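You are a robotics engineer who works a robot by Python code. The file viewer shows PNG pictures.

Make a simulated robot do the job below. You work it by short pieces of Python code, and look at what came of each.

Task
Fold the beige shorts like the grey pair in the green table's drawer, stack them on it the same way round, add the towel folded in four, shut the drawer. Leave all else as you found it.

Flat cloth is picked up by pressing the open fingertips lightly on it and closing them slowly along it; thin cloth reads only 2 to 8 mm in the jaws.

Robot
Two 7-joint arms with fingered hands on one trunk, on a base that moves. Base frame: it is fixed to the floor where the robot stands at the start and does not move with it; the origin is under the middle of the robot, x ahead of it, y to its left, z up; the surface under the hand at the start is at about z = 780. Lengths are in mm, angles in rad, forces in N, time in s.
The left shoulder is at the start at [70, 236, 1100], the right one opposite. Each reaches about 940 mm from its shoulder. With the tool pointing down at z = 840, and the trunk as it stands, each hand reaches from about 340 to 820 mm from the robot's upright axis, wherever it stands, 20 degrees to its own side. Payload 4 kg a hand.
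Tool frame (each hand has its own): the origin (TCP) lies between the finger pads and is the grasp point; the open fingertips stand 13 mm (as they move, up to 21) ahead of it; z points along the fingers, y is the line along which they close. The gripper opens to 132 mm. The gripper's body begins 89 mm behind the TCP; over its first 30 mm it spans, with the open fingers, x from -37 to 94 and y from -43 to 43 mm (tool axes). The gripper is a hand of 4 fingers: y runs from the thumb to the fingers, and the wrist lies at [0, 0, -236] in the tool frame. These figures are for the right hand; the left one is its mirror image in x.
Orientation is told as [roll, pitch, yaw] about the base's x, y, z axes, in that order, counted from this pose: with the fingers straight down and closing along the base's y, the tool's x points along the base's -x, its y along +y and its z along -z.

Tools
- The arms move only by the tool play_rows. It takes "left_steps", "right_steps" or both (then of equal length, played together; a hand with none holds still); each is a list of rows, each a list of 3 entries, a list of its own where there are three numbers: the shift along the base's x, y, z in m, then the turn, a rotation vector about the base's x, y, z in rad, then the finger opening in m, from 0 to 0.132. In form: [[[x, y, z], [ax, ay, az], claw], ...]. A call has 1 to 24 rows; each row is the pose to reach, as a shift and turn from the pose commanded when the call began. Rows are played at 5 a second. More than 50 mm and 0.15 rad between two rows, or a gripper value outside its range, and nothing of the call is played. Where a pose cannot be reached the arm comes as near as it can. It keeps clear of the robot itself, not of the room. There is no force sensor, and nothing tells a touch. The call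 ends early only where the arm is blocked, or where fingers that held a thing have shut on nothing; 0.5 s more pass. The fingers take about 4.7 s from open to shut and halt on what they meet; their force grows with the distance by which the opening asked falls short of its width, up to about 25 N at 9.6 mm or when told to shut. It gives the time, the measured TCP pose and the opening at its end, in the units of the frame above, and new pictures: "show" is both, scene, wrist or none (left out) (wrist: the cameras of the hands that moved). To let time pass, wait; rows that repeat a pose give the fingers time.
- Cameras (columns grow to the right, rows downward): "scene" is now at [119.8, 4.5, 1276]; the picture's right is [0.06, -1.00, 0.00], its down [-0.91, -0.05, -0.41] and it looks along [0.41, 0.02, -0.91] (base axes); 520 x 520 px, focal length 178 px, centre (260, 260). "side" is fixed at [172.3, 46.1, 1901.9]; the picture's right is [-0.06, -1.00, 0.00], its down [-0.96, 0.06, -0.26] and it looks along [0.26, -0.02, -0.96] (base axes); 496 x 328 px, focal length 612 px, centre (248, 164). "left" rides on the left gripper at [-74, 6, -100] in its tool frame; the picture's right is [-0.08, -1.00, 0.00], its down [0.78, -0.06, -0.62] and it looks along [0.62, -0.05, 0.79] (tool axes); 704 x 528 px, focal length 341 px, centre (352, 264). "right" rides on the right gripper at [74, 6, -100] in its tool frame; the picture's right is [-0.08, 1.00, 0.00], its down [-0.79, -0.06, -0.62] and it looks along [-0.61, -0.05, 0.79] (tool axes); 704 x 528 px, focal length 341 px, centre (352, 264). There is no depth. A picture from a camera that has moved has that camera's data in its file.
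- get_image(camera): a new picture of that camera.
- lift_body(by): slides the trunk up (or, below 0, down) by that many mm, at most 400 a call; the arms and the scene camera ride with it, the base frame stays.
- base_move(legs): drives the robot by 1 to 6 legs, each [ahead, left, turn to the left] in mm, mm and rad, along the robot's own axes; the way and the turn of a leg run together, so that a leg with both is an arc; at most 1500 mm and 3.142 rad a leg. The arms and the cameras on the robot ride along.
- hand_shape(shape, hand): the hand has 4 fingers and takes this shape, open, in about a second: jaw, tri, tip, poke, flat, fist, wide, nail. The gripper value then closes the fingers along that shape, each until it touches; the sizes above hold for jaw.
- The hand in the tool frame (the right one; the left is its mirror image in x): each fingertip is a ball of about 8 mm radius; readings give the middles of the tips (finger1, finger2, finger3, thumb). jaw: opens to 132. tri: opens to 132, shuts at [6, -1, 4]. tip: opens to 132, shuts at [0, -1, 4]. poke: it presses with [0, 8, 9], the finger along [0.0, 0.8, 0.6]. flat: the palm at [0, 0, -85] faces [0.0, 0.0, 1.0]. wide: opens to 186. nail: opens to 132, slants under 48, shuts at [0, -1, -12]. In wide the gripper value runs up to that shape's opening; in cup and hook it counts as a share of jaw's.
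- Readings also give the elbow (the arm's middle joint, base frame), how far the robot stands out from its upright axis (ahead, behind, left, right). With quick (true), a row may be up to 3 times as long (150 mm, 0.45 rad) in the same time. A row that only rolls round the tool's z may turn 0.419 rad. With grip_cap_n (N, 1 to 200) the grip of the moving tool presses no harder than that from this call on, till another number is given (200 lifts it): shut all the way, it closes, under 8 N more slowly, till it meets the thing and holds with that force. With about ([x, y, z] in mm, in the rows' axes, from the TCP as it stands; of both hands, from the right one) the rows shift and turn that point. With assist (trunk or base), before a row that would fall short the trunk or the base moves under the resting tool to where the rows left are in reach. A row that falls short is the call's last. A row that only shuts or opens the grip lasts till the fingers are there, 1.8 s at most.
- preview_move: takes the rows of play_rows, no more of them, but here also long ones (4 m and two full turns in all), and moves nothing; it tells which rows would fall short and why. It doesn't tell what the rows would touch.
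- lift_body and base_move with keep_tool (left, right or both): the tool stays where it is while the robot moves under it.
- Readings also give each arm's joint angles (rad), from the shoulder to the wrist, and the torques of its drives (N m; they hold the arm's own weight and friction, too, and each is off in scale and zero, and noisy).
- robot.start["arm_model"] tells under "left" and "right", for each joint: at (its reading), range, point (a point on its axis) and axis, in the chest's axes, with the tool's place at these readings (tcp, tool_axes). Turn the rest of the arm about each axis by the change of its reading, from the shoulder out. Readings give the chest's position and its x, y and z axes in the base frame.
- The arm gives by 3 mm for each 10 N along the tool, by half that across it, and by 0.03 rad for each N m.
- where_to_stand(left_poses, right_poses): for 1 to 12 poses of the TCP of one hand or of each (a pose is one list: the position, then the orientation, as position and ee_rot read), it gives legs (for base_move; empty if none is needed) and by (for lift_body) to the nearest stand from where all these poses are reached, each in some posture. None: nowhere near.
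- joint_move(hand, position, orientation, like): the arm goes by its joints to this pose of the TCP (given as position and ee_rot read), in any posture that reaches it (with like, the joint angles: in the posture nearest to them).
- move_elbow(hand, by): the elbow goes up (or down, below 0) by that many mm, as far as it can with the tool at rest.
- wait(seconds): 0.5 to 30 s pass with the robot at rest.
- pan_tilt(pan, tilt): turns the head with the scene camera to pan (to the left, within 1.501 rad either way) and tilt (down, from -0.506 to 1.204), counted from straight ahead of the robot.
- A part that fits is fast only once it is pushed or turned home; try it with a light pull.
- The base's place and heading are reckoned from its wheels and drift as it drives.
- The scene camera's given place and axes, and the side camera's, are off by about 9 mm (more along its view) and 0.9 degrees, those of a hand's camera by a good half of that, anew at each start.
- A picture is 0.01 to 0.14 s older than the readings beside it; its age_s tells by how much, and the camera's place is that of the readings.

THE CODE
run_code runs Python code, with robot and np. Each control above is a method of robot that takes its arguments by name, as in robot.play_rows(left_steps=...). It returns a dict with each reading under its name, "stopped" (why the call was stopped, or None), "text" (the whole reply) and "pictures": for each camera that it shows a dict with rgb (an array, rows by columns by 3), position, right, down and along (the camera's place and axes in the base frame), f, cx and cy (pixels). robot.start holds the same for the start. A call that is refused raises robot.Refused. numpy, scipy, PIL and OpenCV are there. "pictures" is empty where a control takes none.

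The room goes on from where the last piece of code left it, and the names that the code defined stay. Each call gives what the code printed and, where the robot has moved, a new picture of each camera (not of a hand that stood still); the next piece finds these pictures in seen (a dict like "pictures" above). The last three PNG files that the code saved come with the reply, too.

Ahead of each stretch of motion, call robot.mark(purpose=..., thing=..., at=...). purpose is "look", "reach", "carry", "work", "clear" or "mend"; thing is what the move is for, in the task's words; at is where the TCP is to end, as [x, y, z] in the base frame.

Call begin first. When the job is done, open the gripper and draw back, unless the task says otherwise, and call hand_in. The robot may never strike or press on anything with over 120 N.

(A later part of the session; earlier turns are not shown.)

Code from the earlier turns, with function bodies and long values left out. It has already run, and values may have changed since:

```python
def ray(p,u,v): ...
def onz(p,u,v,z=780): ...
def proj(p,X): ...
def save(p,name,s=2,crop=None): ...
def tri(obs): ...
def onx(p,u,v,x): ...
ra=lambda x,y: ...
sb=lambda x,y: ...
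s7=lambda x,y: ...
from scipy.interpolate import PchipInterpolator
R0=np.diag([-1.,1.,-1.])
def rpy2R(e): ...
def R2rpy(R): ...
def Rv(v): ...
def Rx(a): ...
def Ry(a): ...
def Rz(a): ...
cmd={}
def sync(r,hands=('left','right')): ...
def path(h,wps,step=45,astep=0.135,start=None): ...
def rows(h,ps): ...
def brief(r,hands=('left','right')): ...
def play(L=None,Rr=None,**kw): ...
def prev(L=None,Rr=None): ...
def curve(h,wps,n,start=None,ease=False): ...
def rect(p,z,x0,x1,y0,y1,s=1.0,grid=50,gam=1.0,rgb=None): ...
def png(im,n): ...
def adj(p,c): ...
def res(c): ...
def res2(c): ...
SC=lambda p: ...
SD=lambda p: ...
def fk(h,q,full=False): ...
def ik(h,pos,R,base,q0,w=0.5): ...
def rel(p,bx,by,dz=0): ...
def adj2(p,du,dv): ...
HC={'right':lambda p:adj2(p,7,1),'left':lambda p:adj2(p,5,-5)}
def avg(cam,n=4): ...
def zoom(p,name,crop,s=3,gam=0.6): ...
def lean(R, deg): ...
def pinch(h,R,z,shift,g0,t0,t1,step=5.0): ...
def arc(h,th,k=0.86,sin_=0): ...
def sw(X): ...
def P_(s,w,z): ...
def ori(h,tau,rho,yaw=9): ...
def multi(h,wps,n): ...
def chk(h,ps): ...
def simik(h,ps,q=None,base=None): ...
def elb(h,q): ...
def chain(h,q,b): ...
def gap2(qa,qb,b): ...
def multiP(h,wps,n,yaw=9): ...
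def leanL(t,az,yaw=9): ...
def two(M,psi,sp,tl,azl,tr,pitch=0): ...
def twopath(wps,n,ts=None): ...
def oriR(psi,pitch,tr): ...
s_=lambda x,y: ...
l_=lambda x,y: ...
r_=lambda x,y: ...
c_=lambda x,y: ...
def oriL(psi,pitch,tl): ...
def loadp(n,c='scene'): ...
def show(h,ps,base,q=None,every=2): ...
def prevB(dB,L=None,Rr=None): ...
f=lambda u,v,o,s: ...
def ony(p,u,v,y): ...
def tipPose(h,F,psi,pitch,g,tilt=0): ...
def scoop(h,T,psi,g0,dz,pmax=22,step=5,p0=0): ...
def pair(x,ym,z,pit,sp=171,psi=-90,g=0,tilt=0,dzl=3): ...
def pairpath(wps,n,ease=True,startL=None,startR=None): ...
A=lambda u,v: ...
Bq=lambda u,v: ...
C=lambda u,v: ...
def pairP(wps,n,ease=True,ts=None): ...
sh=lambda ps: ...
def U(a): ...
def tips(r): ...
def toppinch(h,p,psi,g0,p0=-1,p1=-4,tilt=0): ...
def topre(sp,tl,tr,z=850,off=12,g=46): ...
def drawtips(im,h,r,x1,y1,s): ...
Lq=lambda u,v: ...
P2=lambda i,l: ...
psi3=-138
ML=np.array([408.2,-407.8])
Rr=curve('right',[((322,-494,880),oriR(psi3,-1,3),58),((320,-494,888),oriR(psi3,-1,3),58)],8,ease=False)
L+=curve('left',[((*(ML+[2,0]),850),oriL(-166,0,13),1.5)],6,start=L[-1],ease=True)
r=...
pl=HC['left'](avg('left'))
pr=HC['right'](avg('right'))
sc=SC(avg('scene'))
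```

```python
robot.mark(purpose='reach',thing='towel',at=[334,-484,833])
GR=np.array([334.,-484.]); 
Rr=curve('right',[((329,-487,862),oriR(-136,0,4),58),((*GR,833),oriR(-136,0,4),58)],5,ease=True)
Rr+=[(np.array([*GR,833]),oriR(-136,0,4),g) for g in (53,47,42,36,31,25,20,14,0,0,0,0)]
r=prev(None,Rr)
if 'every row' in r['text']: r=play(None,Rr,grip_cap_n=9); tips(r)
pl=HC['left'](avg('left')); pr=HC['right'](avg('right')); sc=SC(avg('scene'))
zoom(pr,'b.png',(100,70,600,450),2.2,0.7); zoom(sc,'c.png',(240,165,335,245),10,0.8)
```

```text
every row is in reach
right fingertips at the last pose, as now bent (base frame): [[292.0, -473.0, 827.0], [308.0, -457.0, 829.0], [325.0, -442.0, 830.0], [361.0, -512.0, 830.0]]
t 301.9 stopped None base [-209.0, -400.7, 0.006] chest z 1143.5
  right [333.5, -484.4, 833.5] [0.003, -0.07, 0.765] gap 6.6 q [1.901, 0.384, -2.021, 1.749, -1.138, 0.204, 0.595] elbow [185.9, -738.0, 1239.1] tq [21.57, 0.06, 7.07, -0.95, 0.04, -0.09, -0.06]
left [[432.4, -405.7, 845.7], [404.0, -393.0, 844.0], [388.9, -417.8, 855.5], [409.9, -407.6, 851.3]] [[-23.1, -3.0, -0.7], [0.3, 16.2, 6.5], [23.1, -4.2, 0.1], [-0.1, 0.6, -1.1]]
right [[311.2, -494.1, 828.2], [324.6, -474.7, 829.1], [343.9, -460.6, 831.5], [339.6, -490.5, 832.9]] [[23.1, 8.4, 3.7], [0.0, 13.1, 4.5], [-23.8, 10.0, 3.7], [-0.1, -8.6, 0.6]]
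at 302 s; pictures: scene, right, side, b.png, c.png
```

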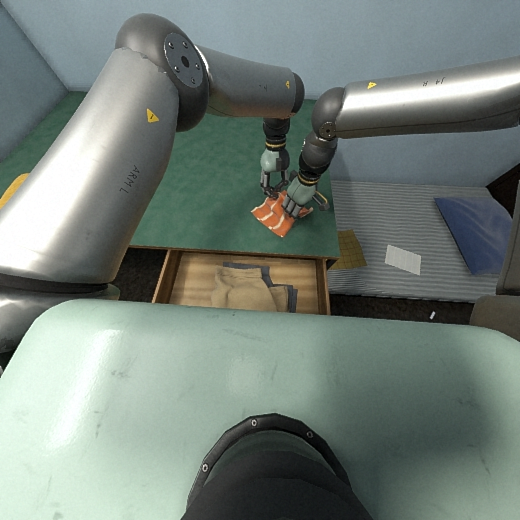

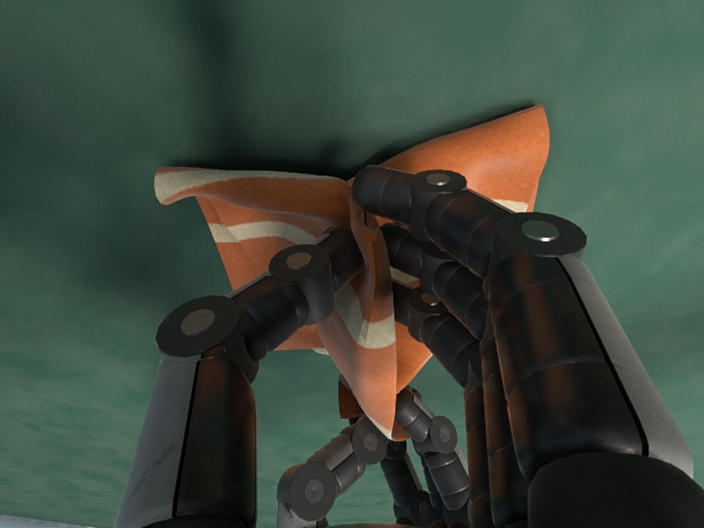

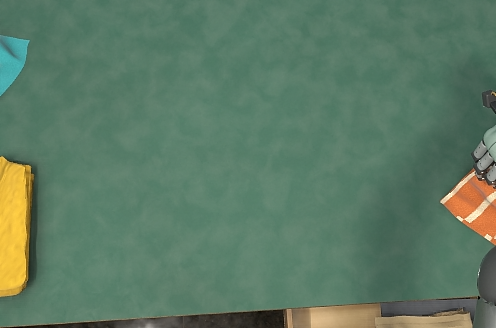

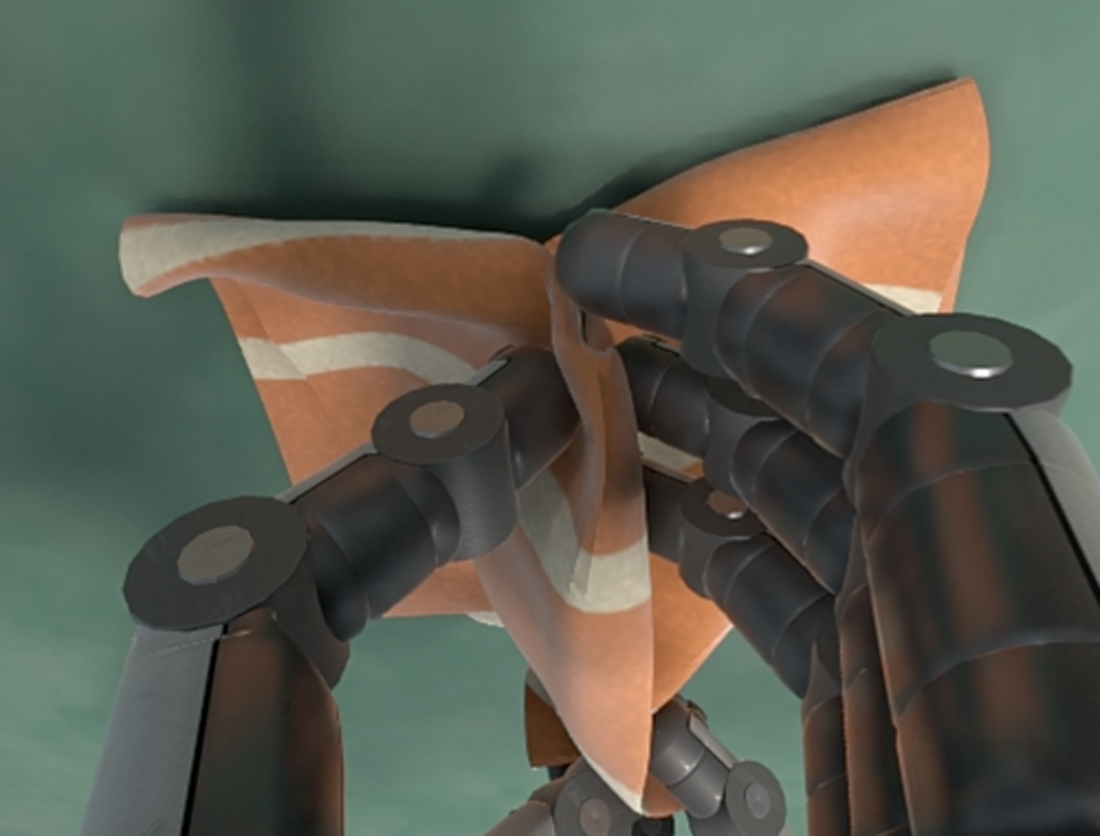

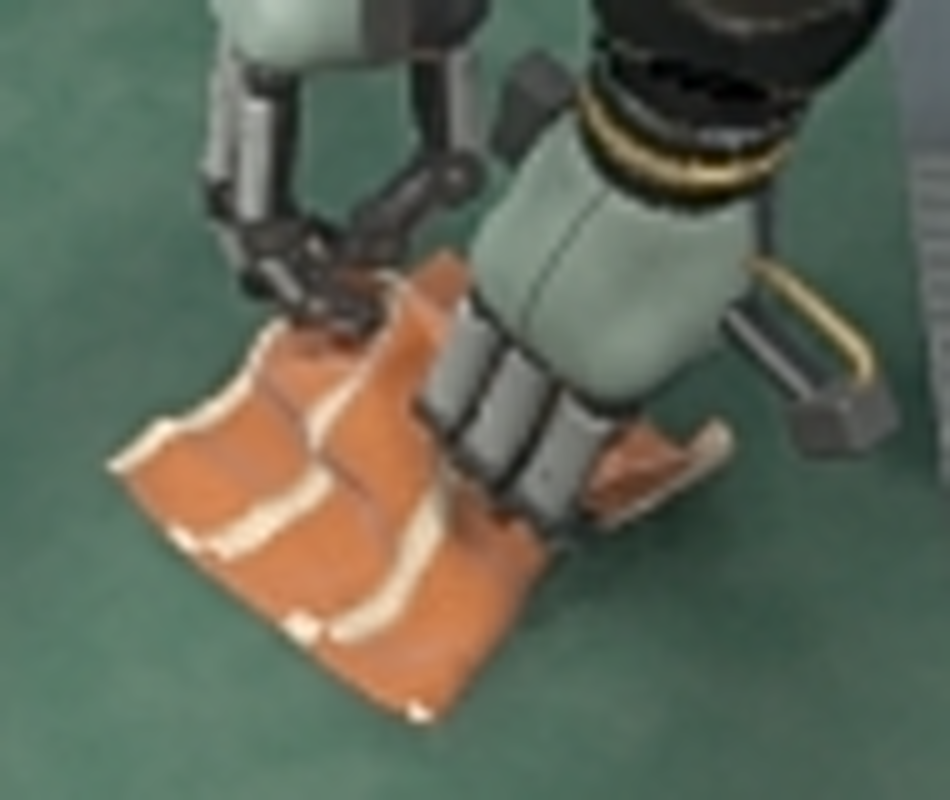

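```python
def pairQ(wps,n,ease=True):
    """x,y,z,pitch,spacing,psi,gap,tiltL,tiltR,offL,dzL"""
    A=np.array(wps,float)
    d=[max(np.linalg.norm(b[:3]-a[:3])/45,(abs(b[5]-a[5])+abs(b[3]-a[3]))/7.5,0.3) for a,b in zip(A[:-1],A[1:])]; ts=np.r_[0,np.cumsum(d)]/sum(d)
    fI=PchipInterpolator(ts,A); s_=np.linspace(0,1,n+1)[1:]
    if ease: s_=0.5*s_+0.25*(1-np.cos(np.pi*s_))
    L=[];Rr=[]
    for t in np.clip(s_,0,1):
        x,y,z,pit,sp,psi,g,tl,tr,off,dz=fI(t); d_=np.array([*U(psi),0]); M=np.array([x,y,z])
        L.append((M-d_*sp/2+[0,0,dz],Rz(psi)@Rx(pit)@Rz(off)@Ry(-tl)@Rz(180)@R0,max(g,1.5))); Rr.append((M+d_*sp/2,oriR(psi,pit,tr),g))
    return L,Rr
a,b=cmd['left'][0],cmd['right'][0]; M0=(a+b)/2; ps0=np.degrees(np.arctan2(b[1]-a[1],b[0]-a[0])); sp0=np.linalg.norm((a-b)[:2]); print(M0,ps0,sp0)
robot.mark(purpose='carry',thing='towel',at=[-13,-392,715])
W0=(M0[0],M0[1],833,0,sp0,ps0,0,13,4,-166-ps0,17)
W1=(408,-394,945,12,110,-90,0,10,9,-20,10)
L,Rr=pairQ([W0,(M0[0],M0[1],885,3,108,-133,0,12,6,-28,13),(385,-425,935,8,110,-115,0,11,8,-24,10),W1],13)
chk('left',L);chk('right',Rr)
dB=np.array([-313,55,0])
Ld,Rd=pairQ([(95,-338,945,12,110,-90,0,10,9,-20,10),(108,-338,835,18,110,-90,0,10,9,-20,10),(-15,-338,718,30,110,-90,0,10,9,-20,8),(-35,-338,770,0,110,-90,40,10,9,-20,8)],11,ease=False)
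r=prev(L+sh(Ld),Rr+sh(Rd))
if 'every row' in r['text']: r=play(L,Rr); tips(r)
sc=SC(avg('scene')); zoom(sc,'c.png',(200,120,340,250),7,0.8)
```

```text
[ 372.1 -445.9  841.5] -135.0 107.76307345282983
left 13 max step 20.8 0.113
right 13 max step 22.5 0.098
every row is in reach
left fingertips at the last pose, as now bent (base frame): [[288.0, -318.0, 774.0], [262.0, -334.0, 771.0], [273.0, -361.0, 782.0], [276.0, -338.0, 779.0]]
right fingertips at the last pose, as now bent (base frame): [[271.0, -470.0, 763.0], [266.0, -448.0, 766.0], [271.0, -425.0, 771.0], [285.0, -448.0, 770.0]]
t 305.4 stopped None base [-209.0, -400.7, 0.006] chest z 1142.7
  left [407.3, -339.0, 955.3] [-0.197, 0.096, 1.195] gap 0.0 q [2.068, 0.349, -1.97, 1.541, -1.141, 0.387, -0.7] elbow [165.9, -72.0, 1292.9] tq [21.6, -0.75, 6.94, -3.66, 0.1, -0.21, -0.2]
  right [407.8, -449.4, 945.1] [-0.213, -0.156, 1.604] gap 3.9 q [2.11, 0.337, -2.049, 1.62, -1.028, 0.332, -0.253] elbow [163.1, -723.1, 1303.9] tq [22.22, 1.19, 6.74, -2.58, 0.11, -0.39, -0.04]
left [[418.4, -318.5, 954.4], [393.3, -334.8, 945.8], [402.7, -361.8, 958.2], [406.6, -338.5, 956.2]] [[-23.1, -3.0, -0.7], [0.3, 16.2, 6.5], [23.1, -4.2, 0.1], [-0.1, 0.6, -1.1]]
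right [[403.6, -472.0, 937.2], [397.6, -448.5, 938.6], [401.3, -425.7, 943.1], [414.7, -449.3, 945.3]] [[23.4, 5.8, 3.2], [-0.2, 11.3, 4.3], [-23.3, 6.8, 4.3], [0.1, -6.8, 1.2]]
at 306 s; pictures: scene, right, left, side, c.png
```

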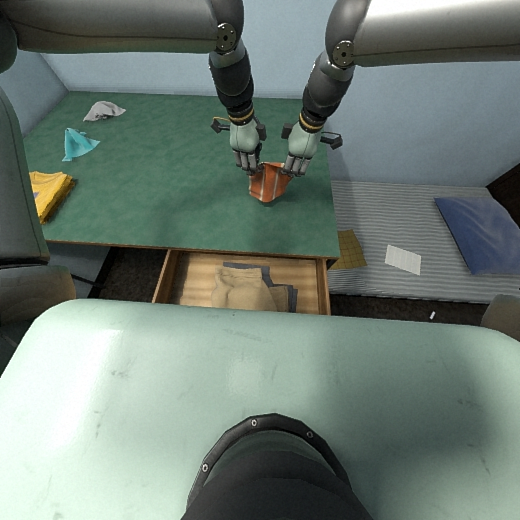

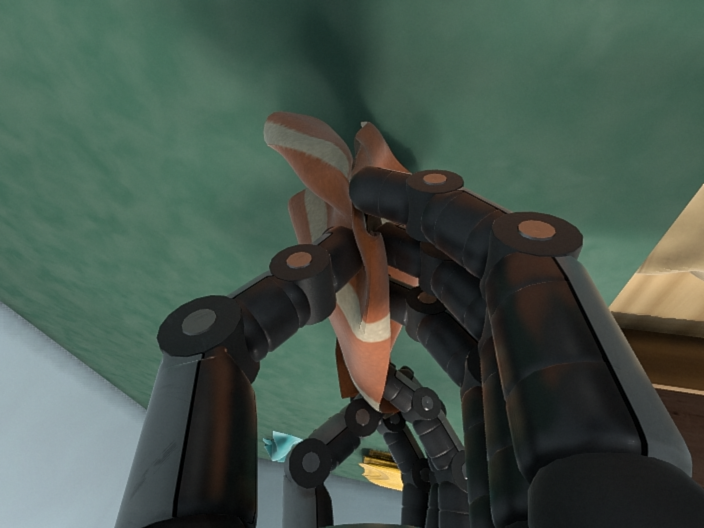

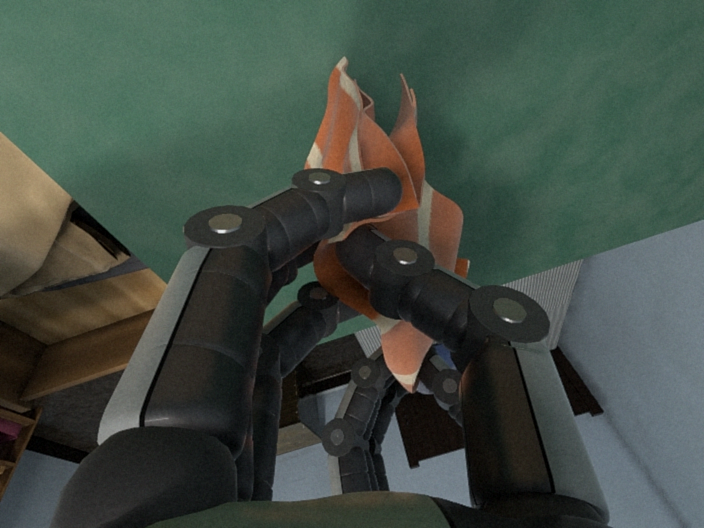

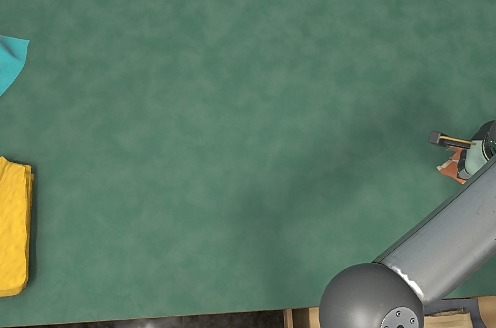

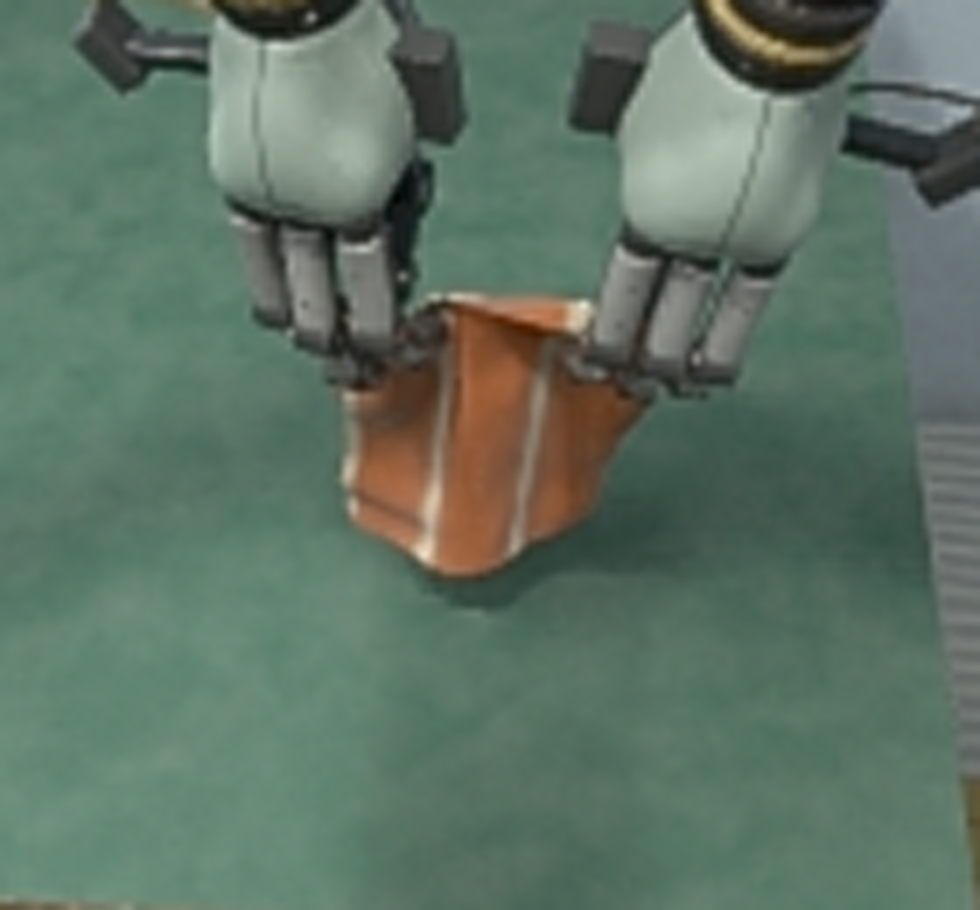

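```python
W2=(408,-394,945,12,119,-90,0,8,8,-8,8)
L,Rr=pairQ([W1,W2],6)
r=play(L,Rr,grip_cap_n=9); tips(r)
sc=SC(avg('scene')); zoom(sc,'c.png',(200,120,340,250),7,0.8)
```

```text
t 307.8 stopped None base [-209.0, -400.7, 0.006] chest z 1142.7
  left [407.0, -334.4, 952.9] [-0.204, 0.108, 1.402] gap 0.0 q [2.051, 0.365, -1.937, 1.573, -1.173, 0.319, -0.485] elbow [167.0, -66.9, 1287.8] tq [21.44, -0.42, 6.69, -3.25, -0.1, -0.26, -0.21]
  right [408.0, -453.4, 945.3] [-0.211, -0.138, 1.602] gap 3.6 q [2.115, 0.33, -2.056, 1.614, -1.042, 0.335, -0.258] elbow [163.1, -721.0, 1305.3] tq [22.0, 1.73, 6.06, -2.96, -0.13, -0.36, -0.06]
left [[409.2, -311.8, 947.7], [394.2, -333.1, 941.8], [401.3, -357.5, 951.3], [408.3, -334.2, 952.5]] [[-23.1, 2.1, 2.3], [-0.3, 14.8, 8.3], [23.4, 2.5, 3.7], [-0.5, -1.1, 0.6]]
right [[403.7, -476.1, 937.8], [397.8, -452.6, 938.8], [401.5, -429.7, 942.9], [414.9, -453.3, 945.5]] [[23.4, 5.8, 3.2], [-0.2, 11.3, 4.3], [-23.3, 6.8, 4.3], [0.1, -6.8, 1.2]]
at 308 s; pictures: scene, right, left, side, c.png
```

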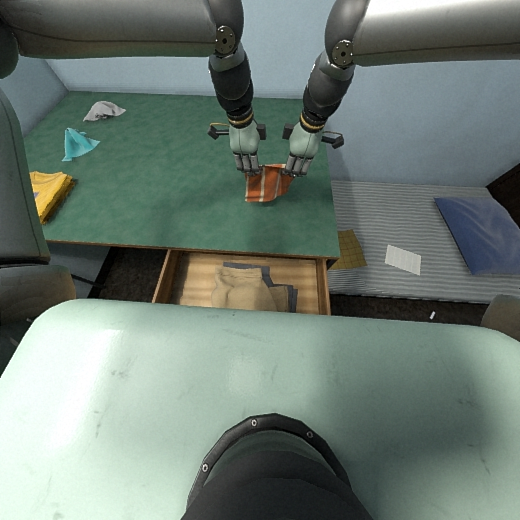

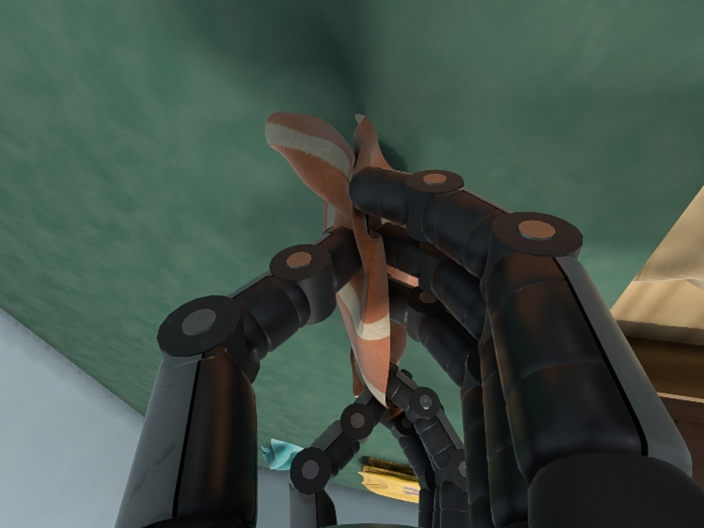

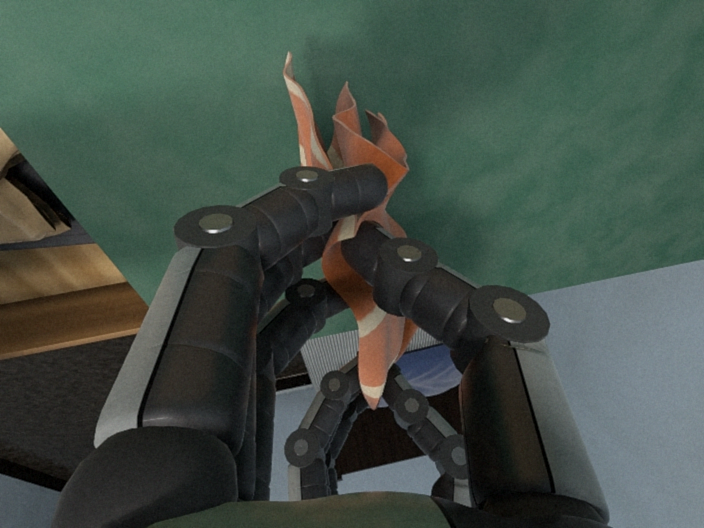

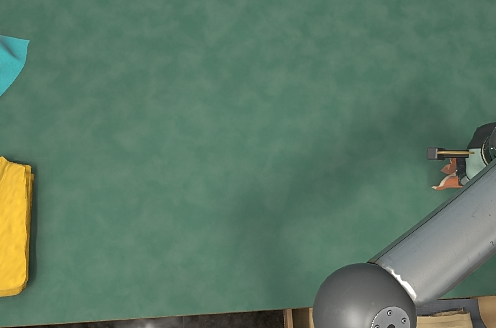

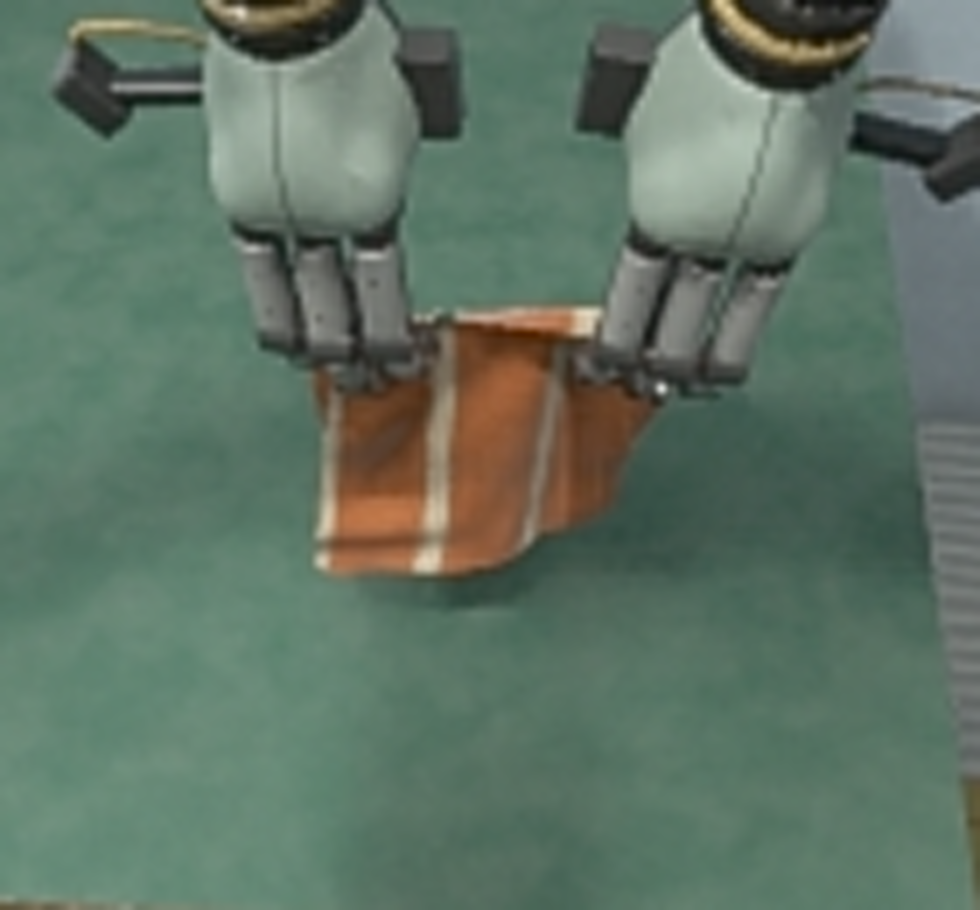

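```python
SC3=sc
robot.mark(purpose='carry',thing='towel',at=[-13,-397,715])
r=robot.base_move(legs=[[-275,56,0]]); sync(r); cmd['left'][2]=1.5; brief(r)
sc=SC(avg('scene')); pl=HC['left'](avg('left')); pr=HC['right'](avg('right'))
zoom(sc,'c.png',(200,130,340,290),6,0.7)
```

```text
t 310.5 stopped None base [-478.2, -344.8, 0.005] chest z 1142.8
  left [134.4, -277.2, 952.9] [-0.204, 0.108, 1.404] gap 0.0 q [2.051, 0.365, -1.939, 1.573, -1.173, 0.319, -0.487] elbow [-107.1, -10.0, 1288.0] tq [21.28, -0.59, 6.93, -3.55, 0.02, -0.27, -0.18]
  right [135.2, -396.2, 945.1] [-0.211, -0.138, 1.604] gap 3.6 q [2.114, 0.33, -2.056, 1.614, -1.042, 0.335, -0.26] elbow [-109.0, -663.9, 1304.9] tq [21.67, 0.82, 6.18, -3.01, -0.07, -0.27, -0.09]
at 311 s; pictures: scene, right, left, side, c.png
```

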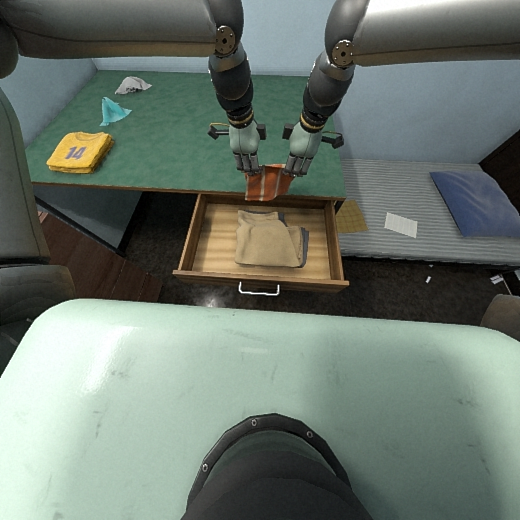

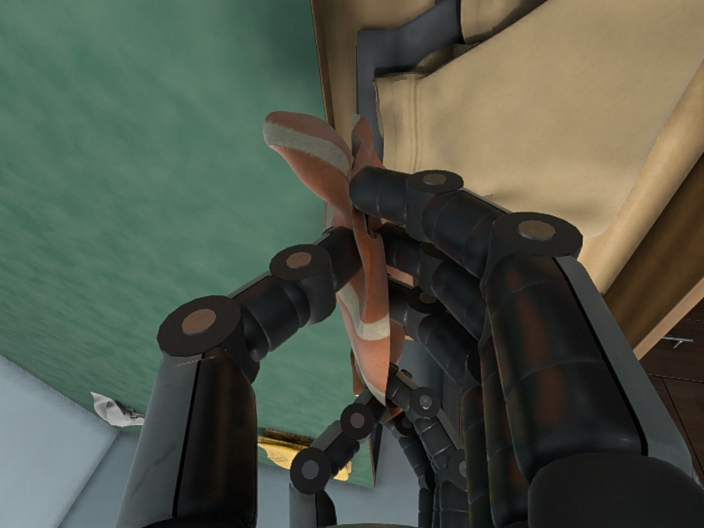

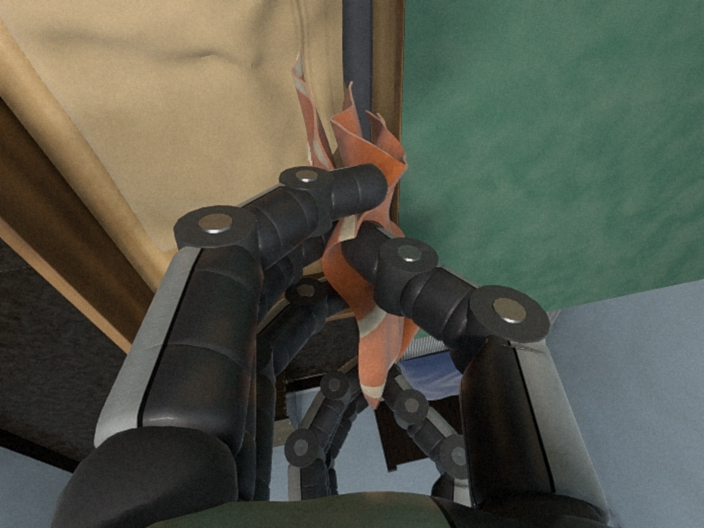

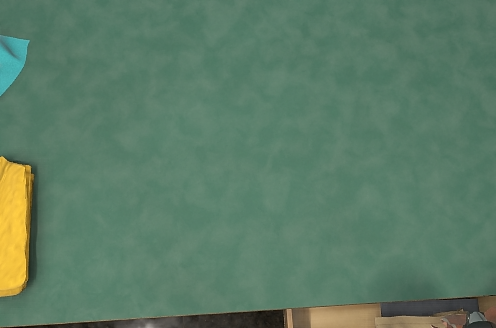

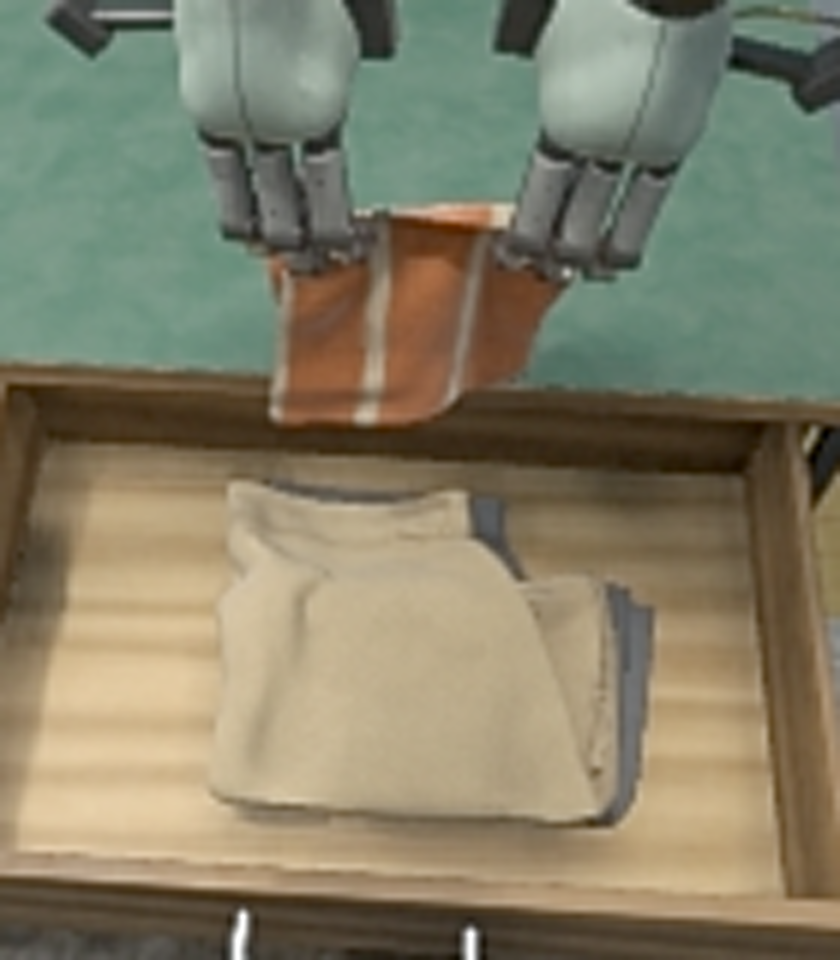

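```python
Sq=lambda u,v:(sc,*f(u,v,(200,130),6))
print('near flap left corner',tri([Sq(272,418),(pl,299,53)]))
print('near flap crease corner',tri([Sq(520,378),(pr,357,116)]))
print('waist right corner',tri([Sq(466,492),(pr,378,79)]))
print('beige near left',tri([Sq(212,790),(pr,603,236)]))
print('beige near right',tri([Sq(590,818),(pl,172,268)]))
print('edge/hem',tri([Sq(490,545),(pr,432,72)]))
sd=SD(avg('side')); zoom(sd,'a.png',(370,290,496,328),8,0.7)
for z in (680,695): print(z,[onz(*Sq(*uv),z).round().tolist() for uv in [(212,790),(590,818),(232,482),(466,492),(305,600),(604,580)]])
```

```text
near flap left corner (array([ 125.6, -244. ,  812.1]), [array([ 1.1, -0.5]), array([-4.8, -7.9])])
near flap crease corner (array([ 162.4, -393.5,  819.9]), [array([-0.1, -0.1]), array([ 0.5, -0.9])])
waist right corner (array([ 170.8, -372.5,  696.7]), [array([0.4, 0.3]), array([-1.1,  2.3])])
beige near left (array([ -82.1, -214. ,  698.1]), [array([-0.8, -0.7]), array([ 2.9, -2.9])])
beige near right (array([ -76.3, -472.7,  707. ]), [array([ 3.7, -2.6]), array([-11.4,  -9.7])])
edge/hem (array([ 119.6, -386.2,  707.4]), [array([-0.7, -0.5]), array([ 2.2, -4.2])])
680 [[-77.0, -214.0, 680.0], [-76.0, -464.0, 680.0], [181.0, -193.0, 680.0], [187.0, -372.0, 680.0], [78.0, -260.0, 680.0], [114.0, -476.0, 680.0]]
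695 [[-83.0, -217.0, 695.0], [-83.0, -461.0, 695.0], [168.0, -196.0, 695.0], [174.0, -371.0, 695.0], [68.0, -262.0, 695.0], [103.0, -472.0, 695.0]]
at 312 s; pictures: a.png
```

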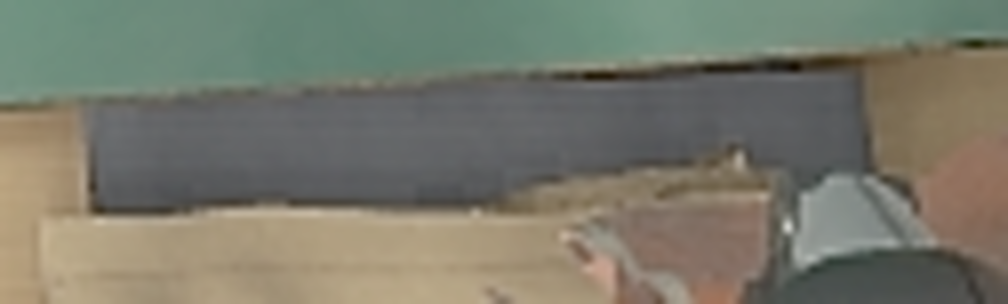

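```python
W3=(134.8,-336.7,945,12,119,-89.6,0,8,8,-8,8)
L,Rr=pairQ([W3,(140,-346,880,14,119,-90,0,8,8,-8,7),(142,-348,834,18,119,-90,0,8,8,-8,6),(100,-348,812,22,119,-90,0,8,8,-8,5),(45,-348,772,27,119,-90,0,8,8,-8,5),(-10,-348,724,33,119,-90,0,8,8,-8,5)],20)
chk('left',L);chk('right',Rr)
Le,Re=pairQ([(-10,-348,724,33,119,-90,0,8,8,-8,5),(-14,-348,730,22,119,-90,36,8,8,-8,5),(-36,-348,750,2,125,-90,40,8,8,-8,5),(-36,-348,800,0,140,-90,40,8,8,-8,5)],4,ease=False)
r=prev(L+Le,Rr+Re)
if 'every row' in r['text']: r=play(L,Rr)
sc=SC(avg('scene')); pl=HC['left'](avg('left')); pr=HC['right'](avg('right'))
zoom(sc,'c.png',(200,170,340,300),6,0.7)
```

```text
left 20 max step 23.4 0.031
right 20 max step 23.3 0.031
every row is in reach
left fingertips at the last pose, as now bent (base frame): [[-35.0, -256.0, 800.0], [-51.0, -278.0, 797.0], [-42.0, -301.0, 805.0], [-35.0, -279.0, 804.0]]
right fingertips at the last pose, as now bent (base frame): [[-42.0, -441.0, 793.0], [-48.0, -418.0, 794.0], [-43.0, -395.0, 800.0], [-29.0, -418.0, 799.0]]
t 317.0 stopped None base [-478.2, -344.8, 0.005] chest z 1141.9
  left [-10.1, -289.0, 729.6] [-0.571, 0.044, 1.377] gap 0.0 q [1.66, 0.33, -2.185, 2.173, -0.956, -0.817, -0.047] elbow [-71.9, -17.8, 1153.9] tq [18.2, -0.33, 6.15, 1.66, 0.04, -0.57, -0.17]
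  right [-10.5, -407.9, 724.7] [-0.581, -0.119, 1.646] gap 3.9 q [1.653, 0.356, -2.22, 2.189, -0.923, -0.867, 0.073] elbow [-70.8, -675.2, 1151.1] tq [18.62, 0.57, 5.6, 2.14, -0.01, -0.61, -0.11]
at 317 s; pictures: scene, right, left, side, c.png
```

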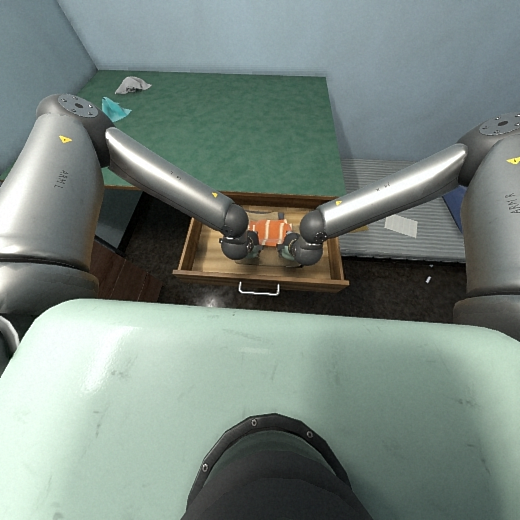

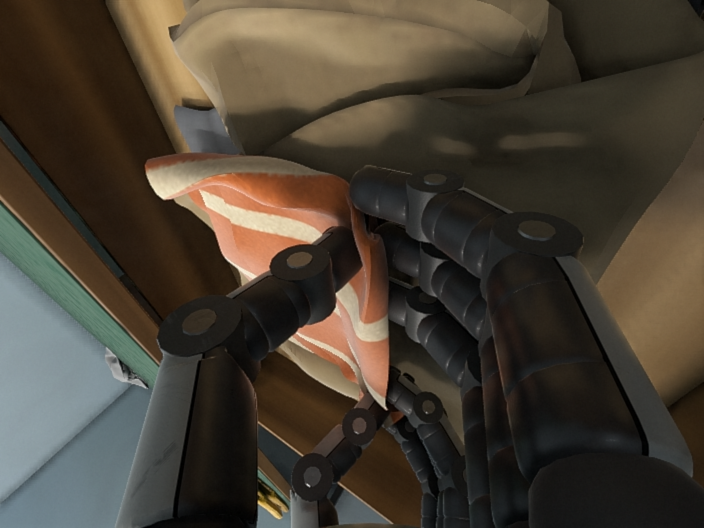

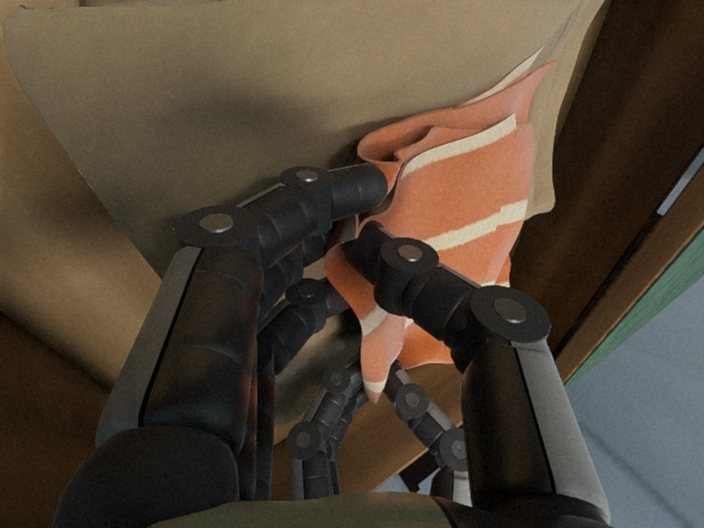

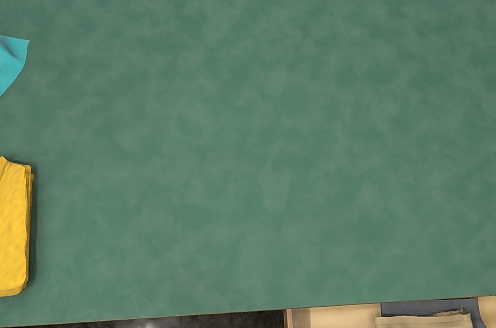

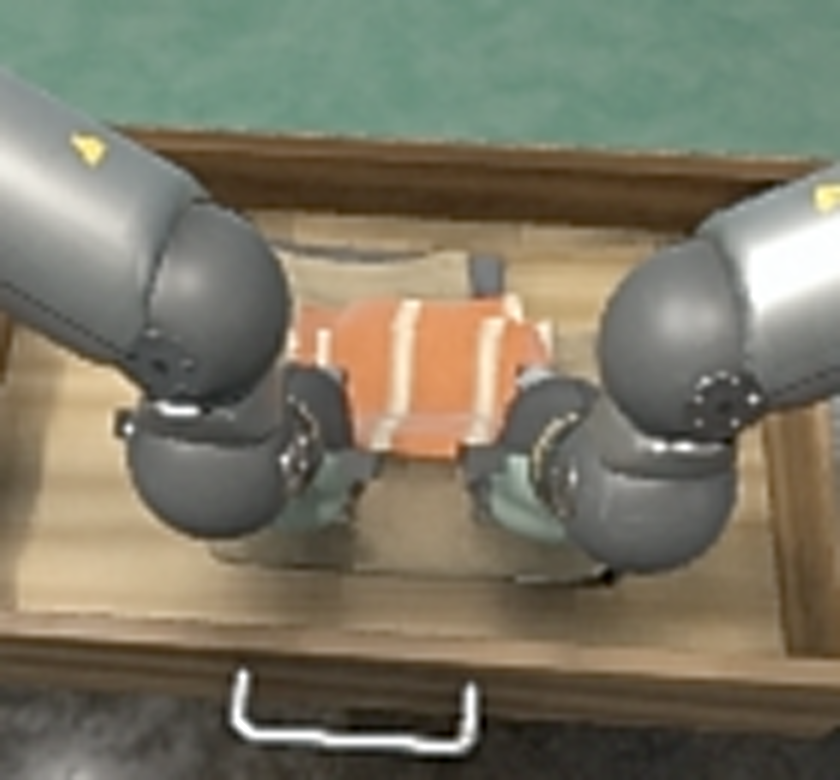

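```python
robot.mark(purpose='clear',thing='towel',at=[20,-470,850])
Wa=(-10,-348,724,33,119,-90,0,8,8,-8,5); Wb=(-14,-348,729,22,120,-90,36,8,8,-6,5)
L,Rr=pairQ([Wa,Wb],7,ease=False)
L2,R2=pairQ([Wb,(-36,-348,746,3,126,-90,40,8,8,-3,5),(-34,-348,790,0,150,-90,42,7,7,0,4),(20,-345,850,0,250,-90,42,5,5,0,3)],11)
L+=L2; Rr+=R2; chk('left',L);chk('right',Rr)
r=prev(L,Rr)
if 'every row' in r['text']: r=play(L,Rr)
sc=SC(avg('scene')); pl=HC['left'](avg('left')); pr=HC['right'](avg('right'))
png(rect(sc,710,-120,220,-520,-160,2.5,25,0.7),'c.png')
png(np.hstack([rect(pl,712,-120,220,-520,-160,2,25,0.7),rect(pr,709,-120,220,-520,-160,2,25,0.7)]),'b.png')
```

```text
left 18 max step 31.3 0.072
right 18 max step 31.9 0.072
every row is in reach
left fingertips at the last pose, as now bent (base frame): [[18.0, -198.0, 849.0], [5.0, -221.0, 845.0], [17.0, -244.0, 851.0], [21.0, -221.0, 852.0]]
right fingertips at the last pose, as now bent (base frame): [[14.0, -493.0, 844.0], [8.0, -470.0, 844.0], [13.0, -447.0, 848.0], [27.0, -470.0, 849.0]]
t 321.2 stopped None base [-478.2, -344.8, 0.005] chest z 1142.1
  left [20.0, -220.6, 853.4] [0.0, 0.089, 1.571] gap 40.8 q [1.951, 0.546, -2.0, 1.916, -1.161, 0.244, -0.216] elbow [-115.0, 48.9, 1246.0] tq [19.4, -2.36, 7.63, -1.18, 0.2, -0.14, -0.13]
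  right [19.7, -470.9, 850.9] [0.003, -0.091, 1.571] gap 42.0 q [1.979, 0.559, -2.047, 1.93, -1.124, 0.253, -0.213] elbow [-116.0, -738.0, 1251.9] tq [19.53, -1.45, 7.06, -0.63, 0.09, -0.13, -0.02]
at 321 s; pictures: scene, right, left, side, c.png, b.png
```

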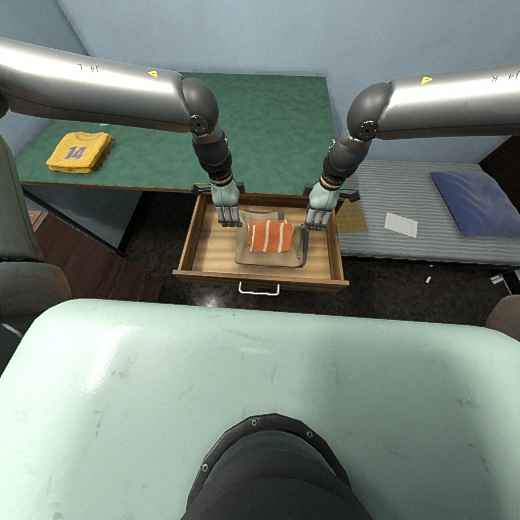

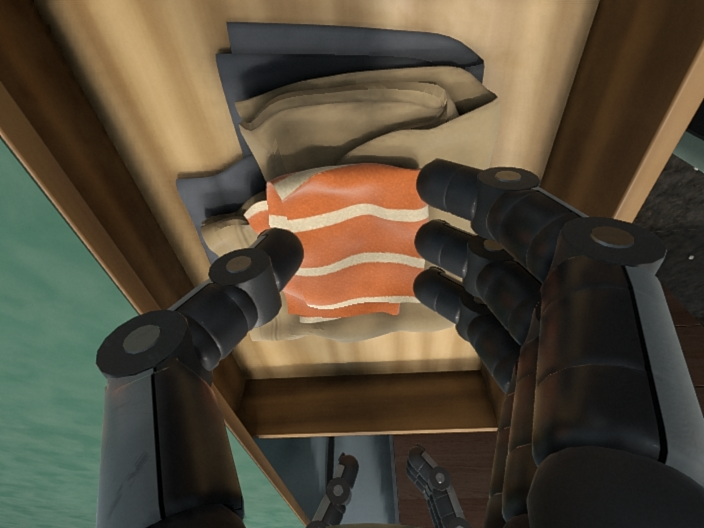

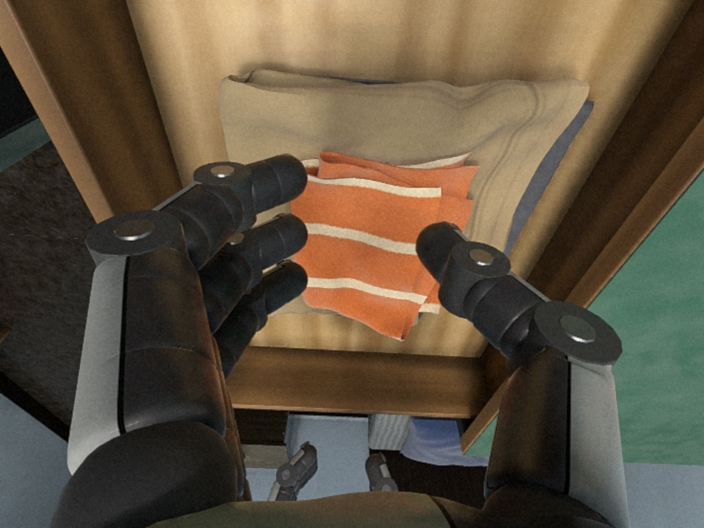

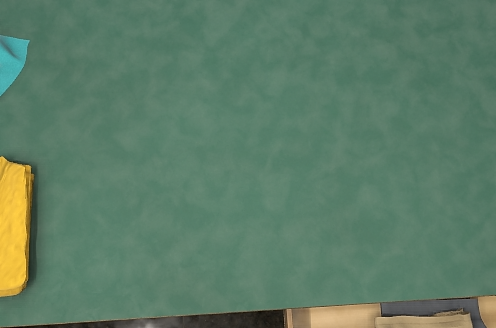

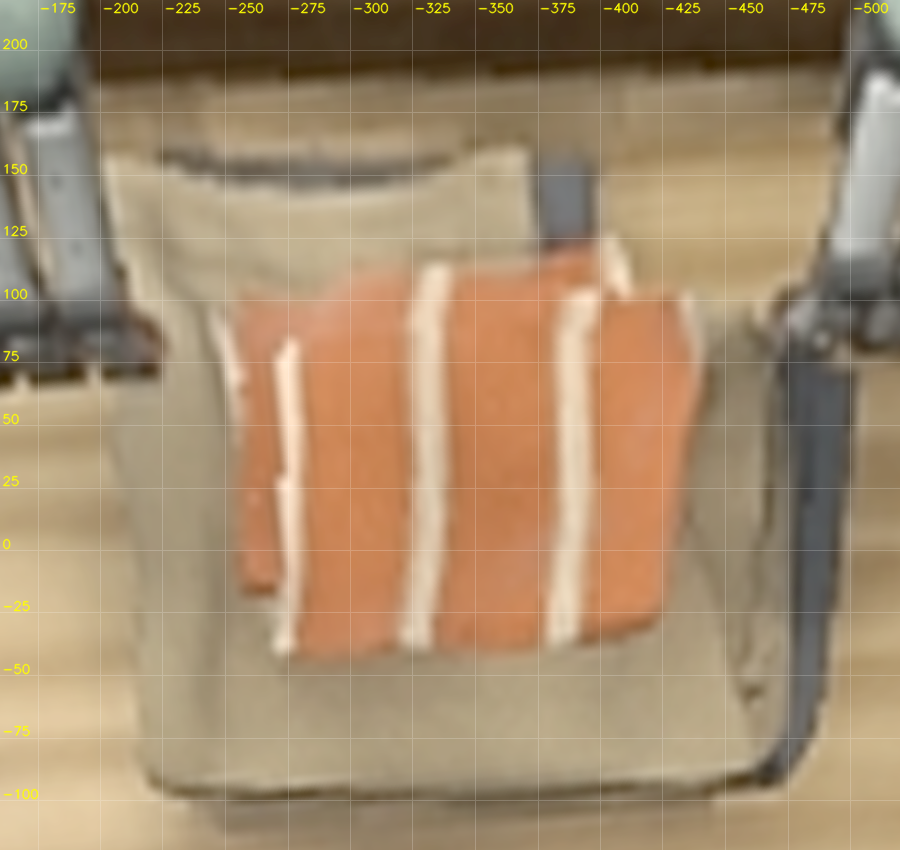

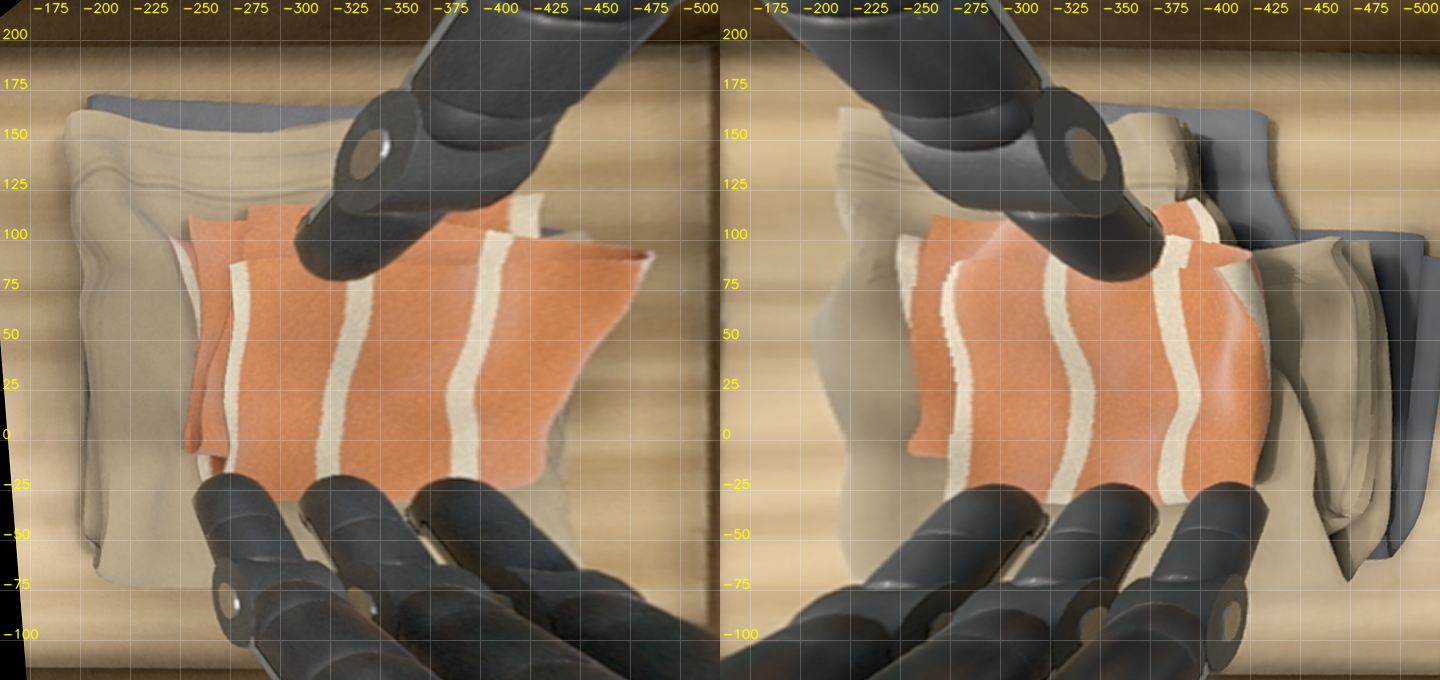

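```python
zoom(pl,'a.png',(280,130,500,350),4.5,0.7); zoom(pr,'b.png',(220,140,440,340),4.5,0.7)
PL4,PR4,SC4=pl,pr,sc
zoom(sc,'c.png',(230,200,315,272),11,0.7)
```

```text
at 321 s; pictures: a.png, b.png, c.png
```

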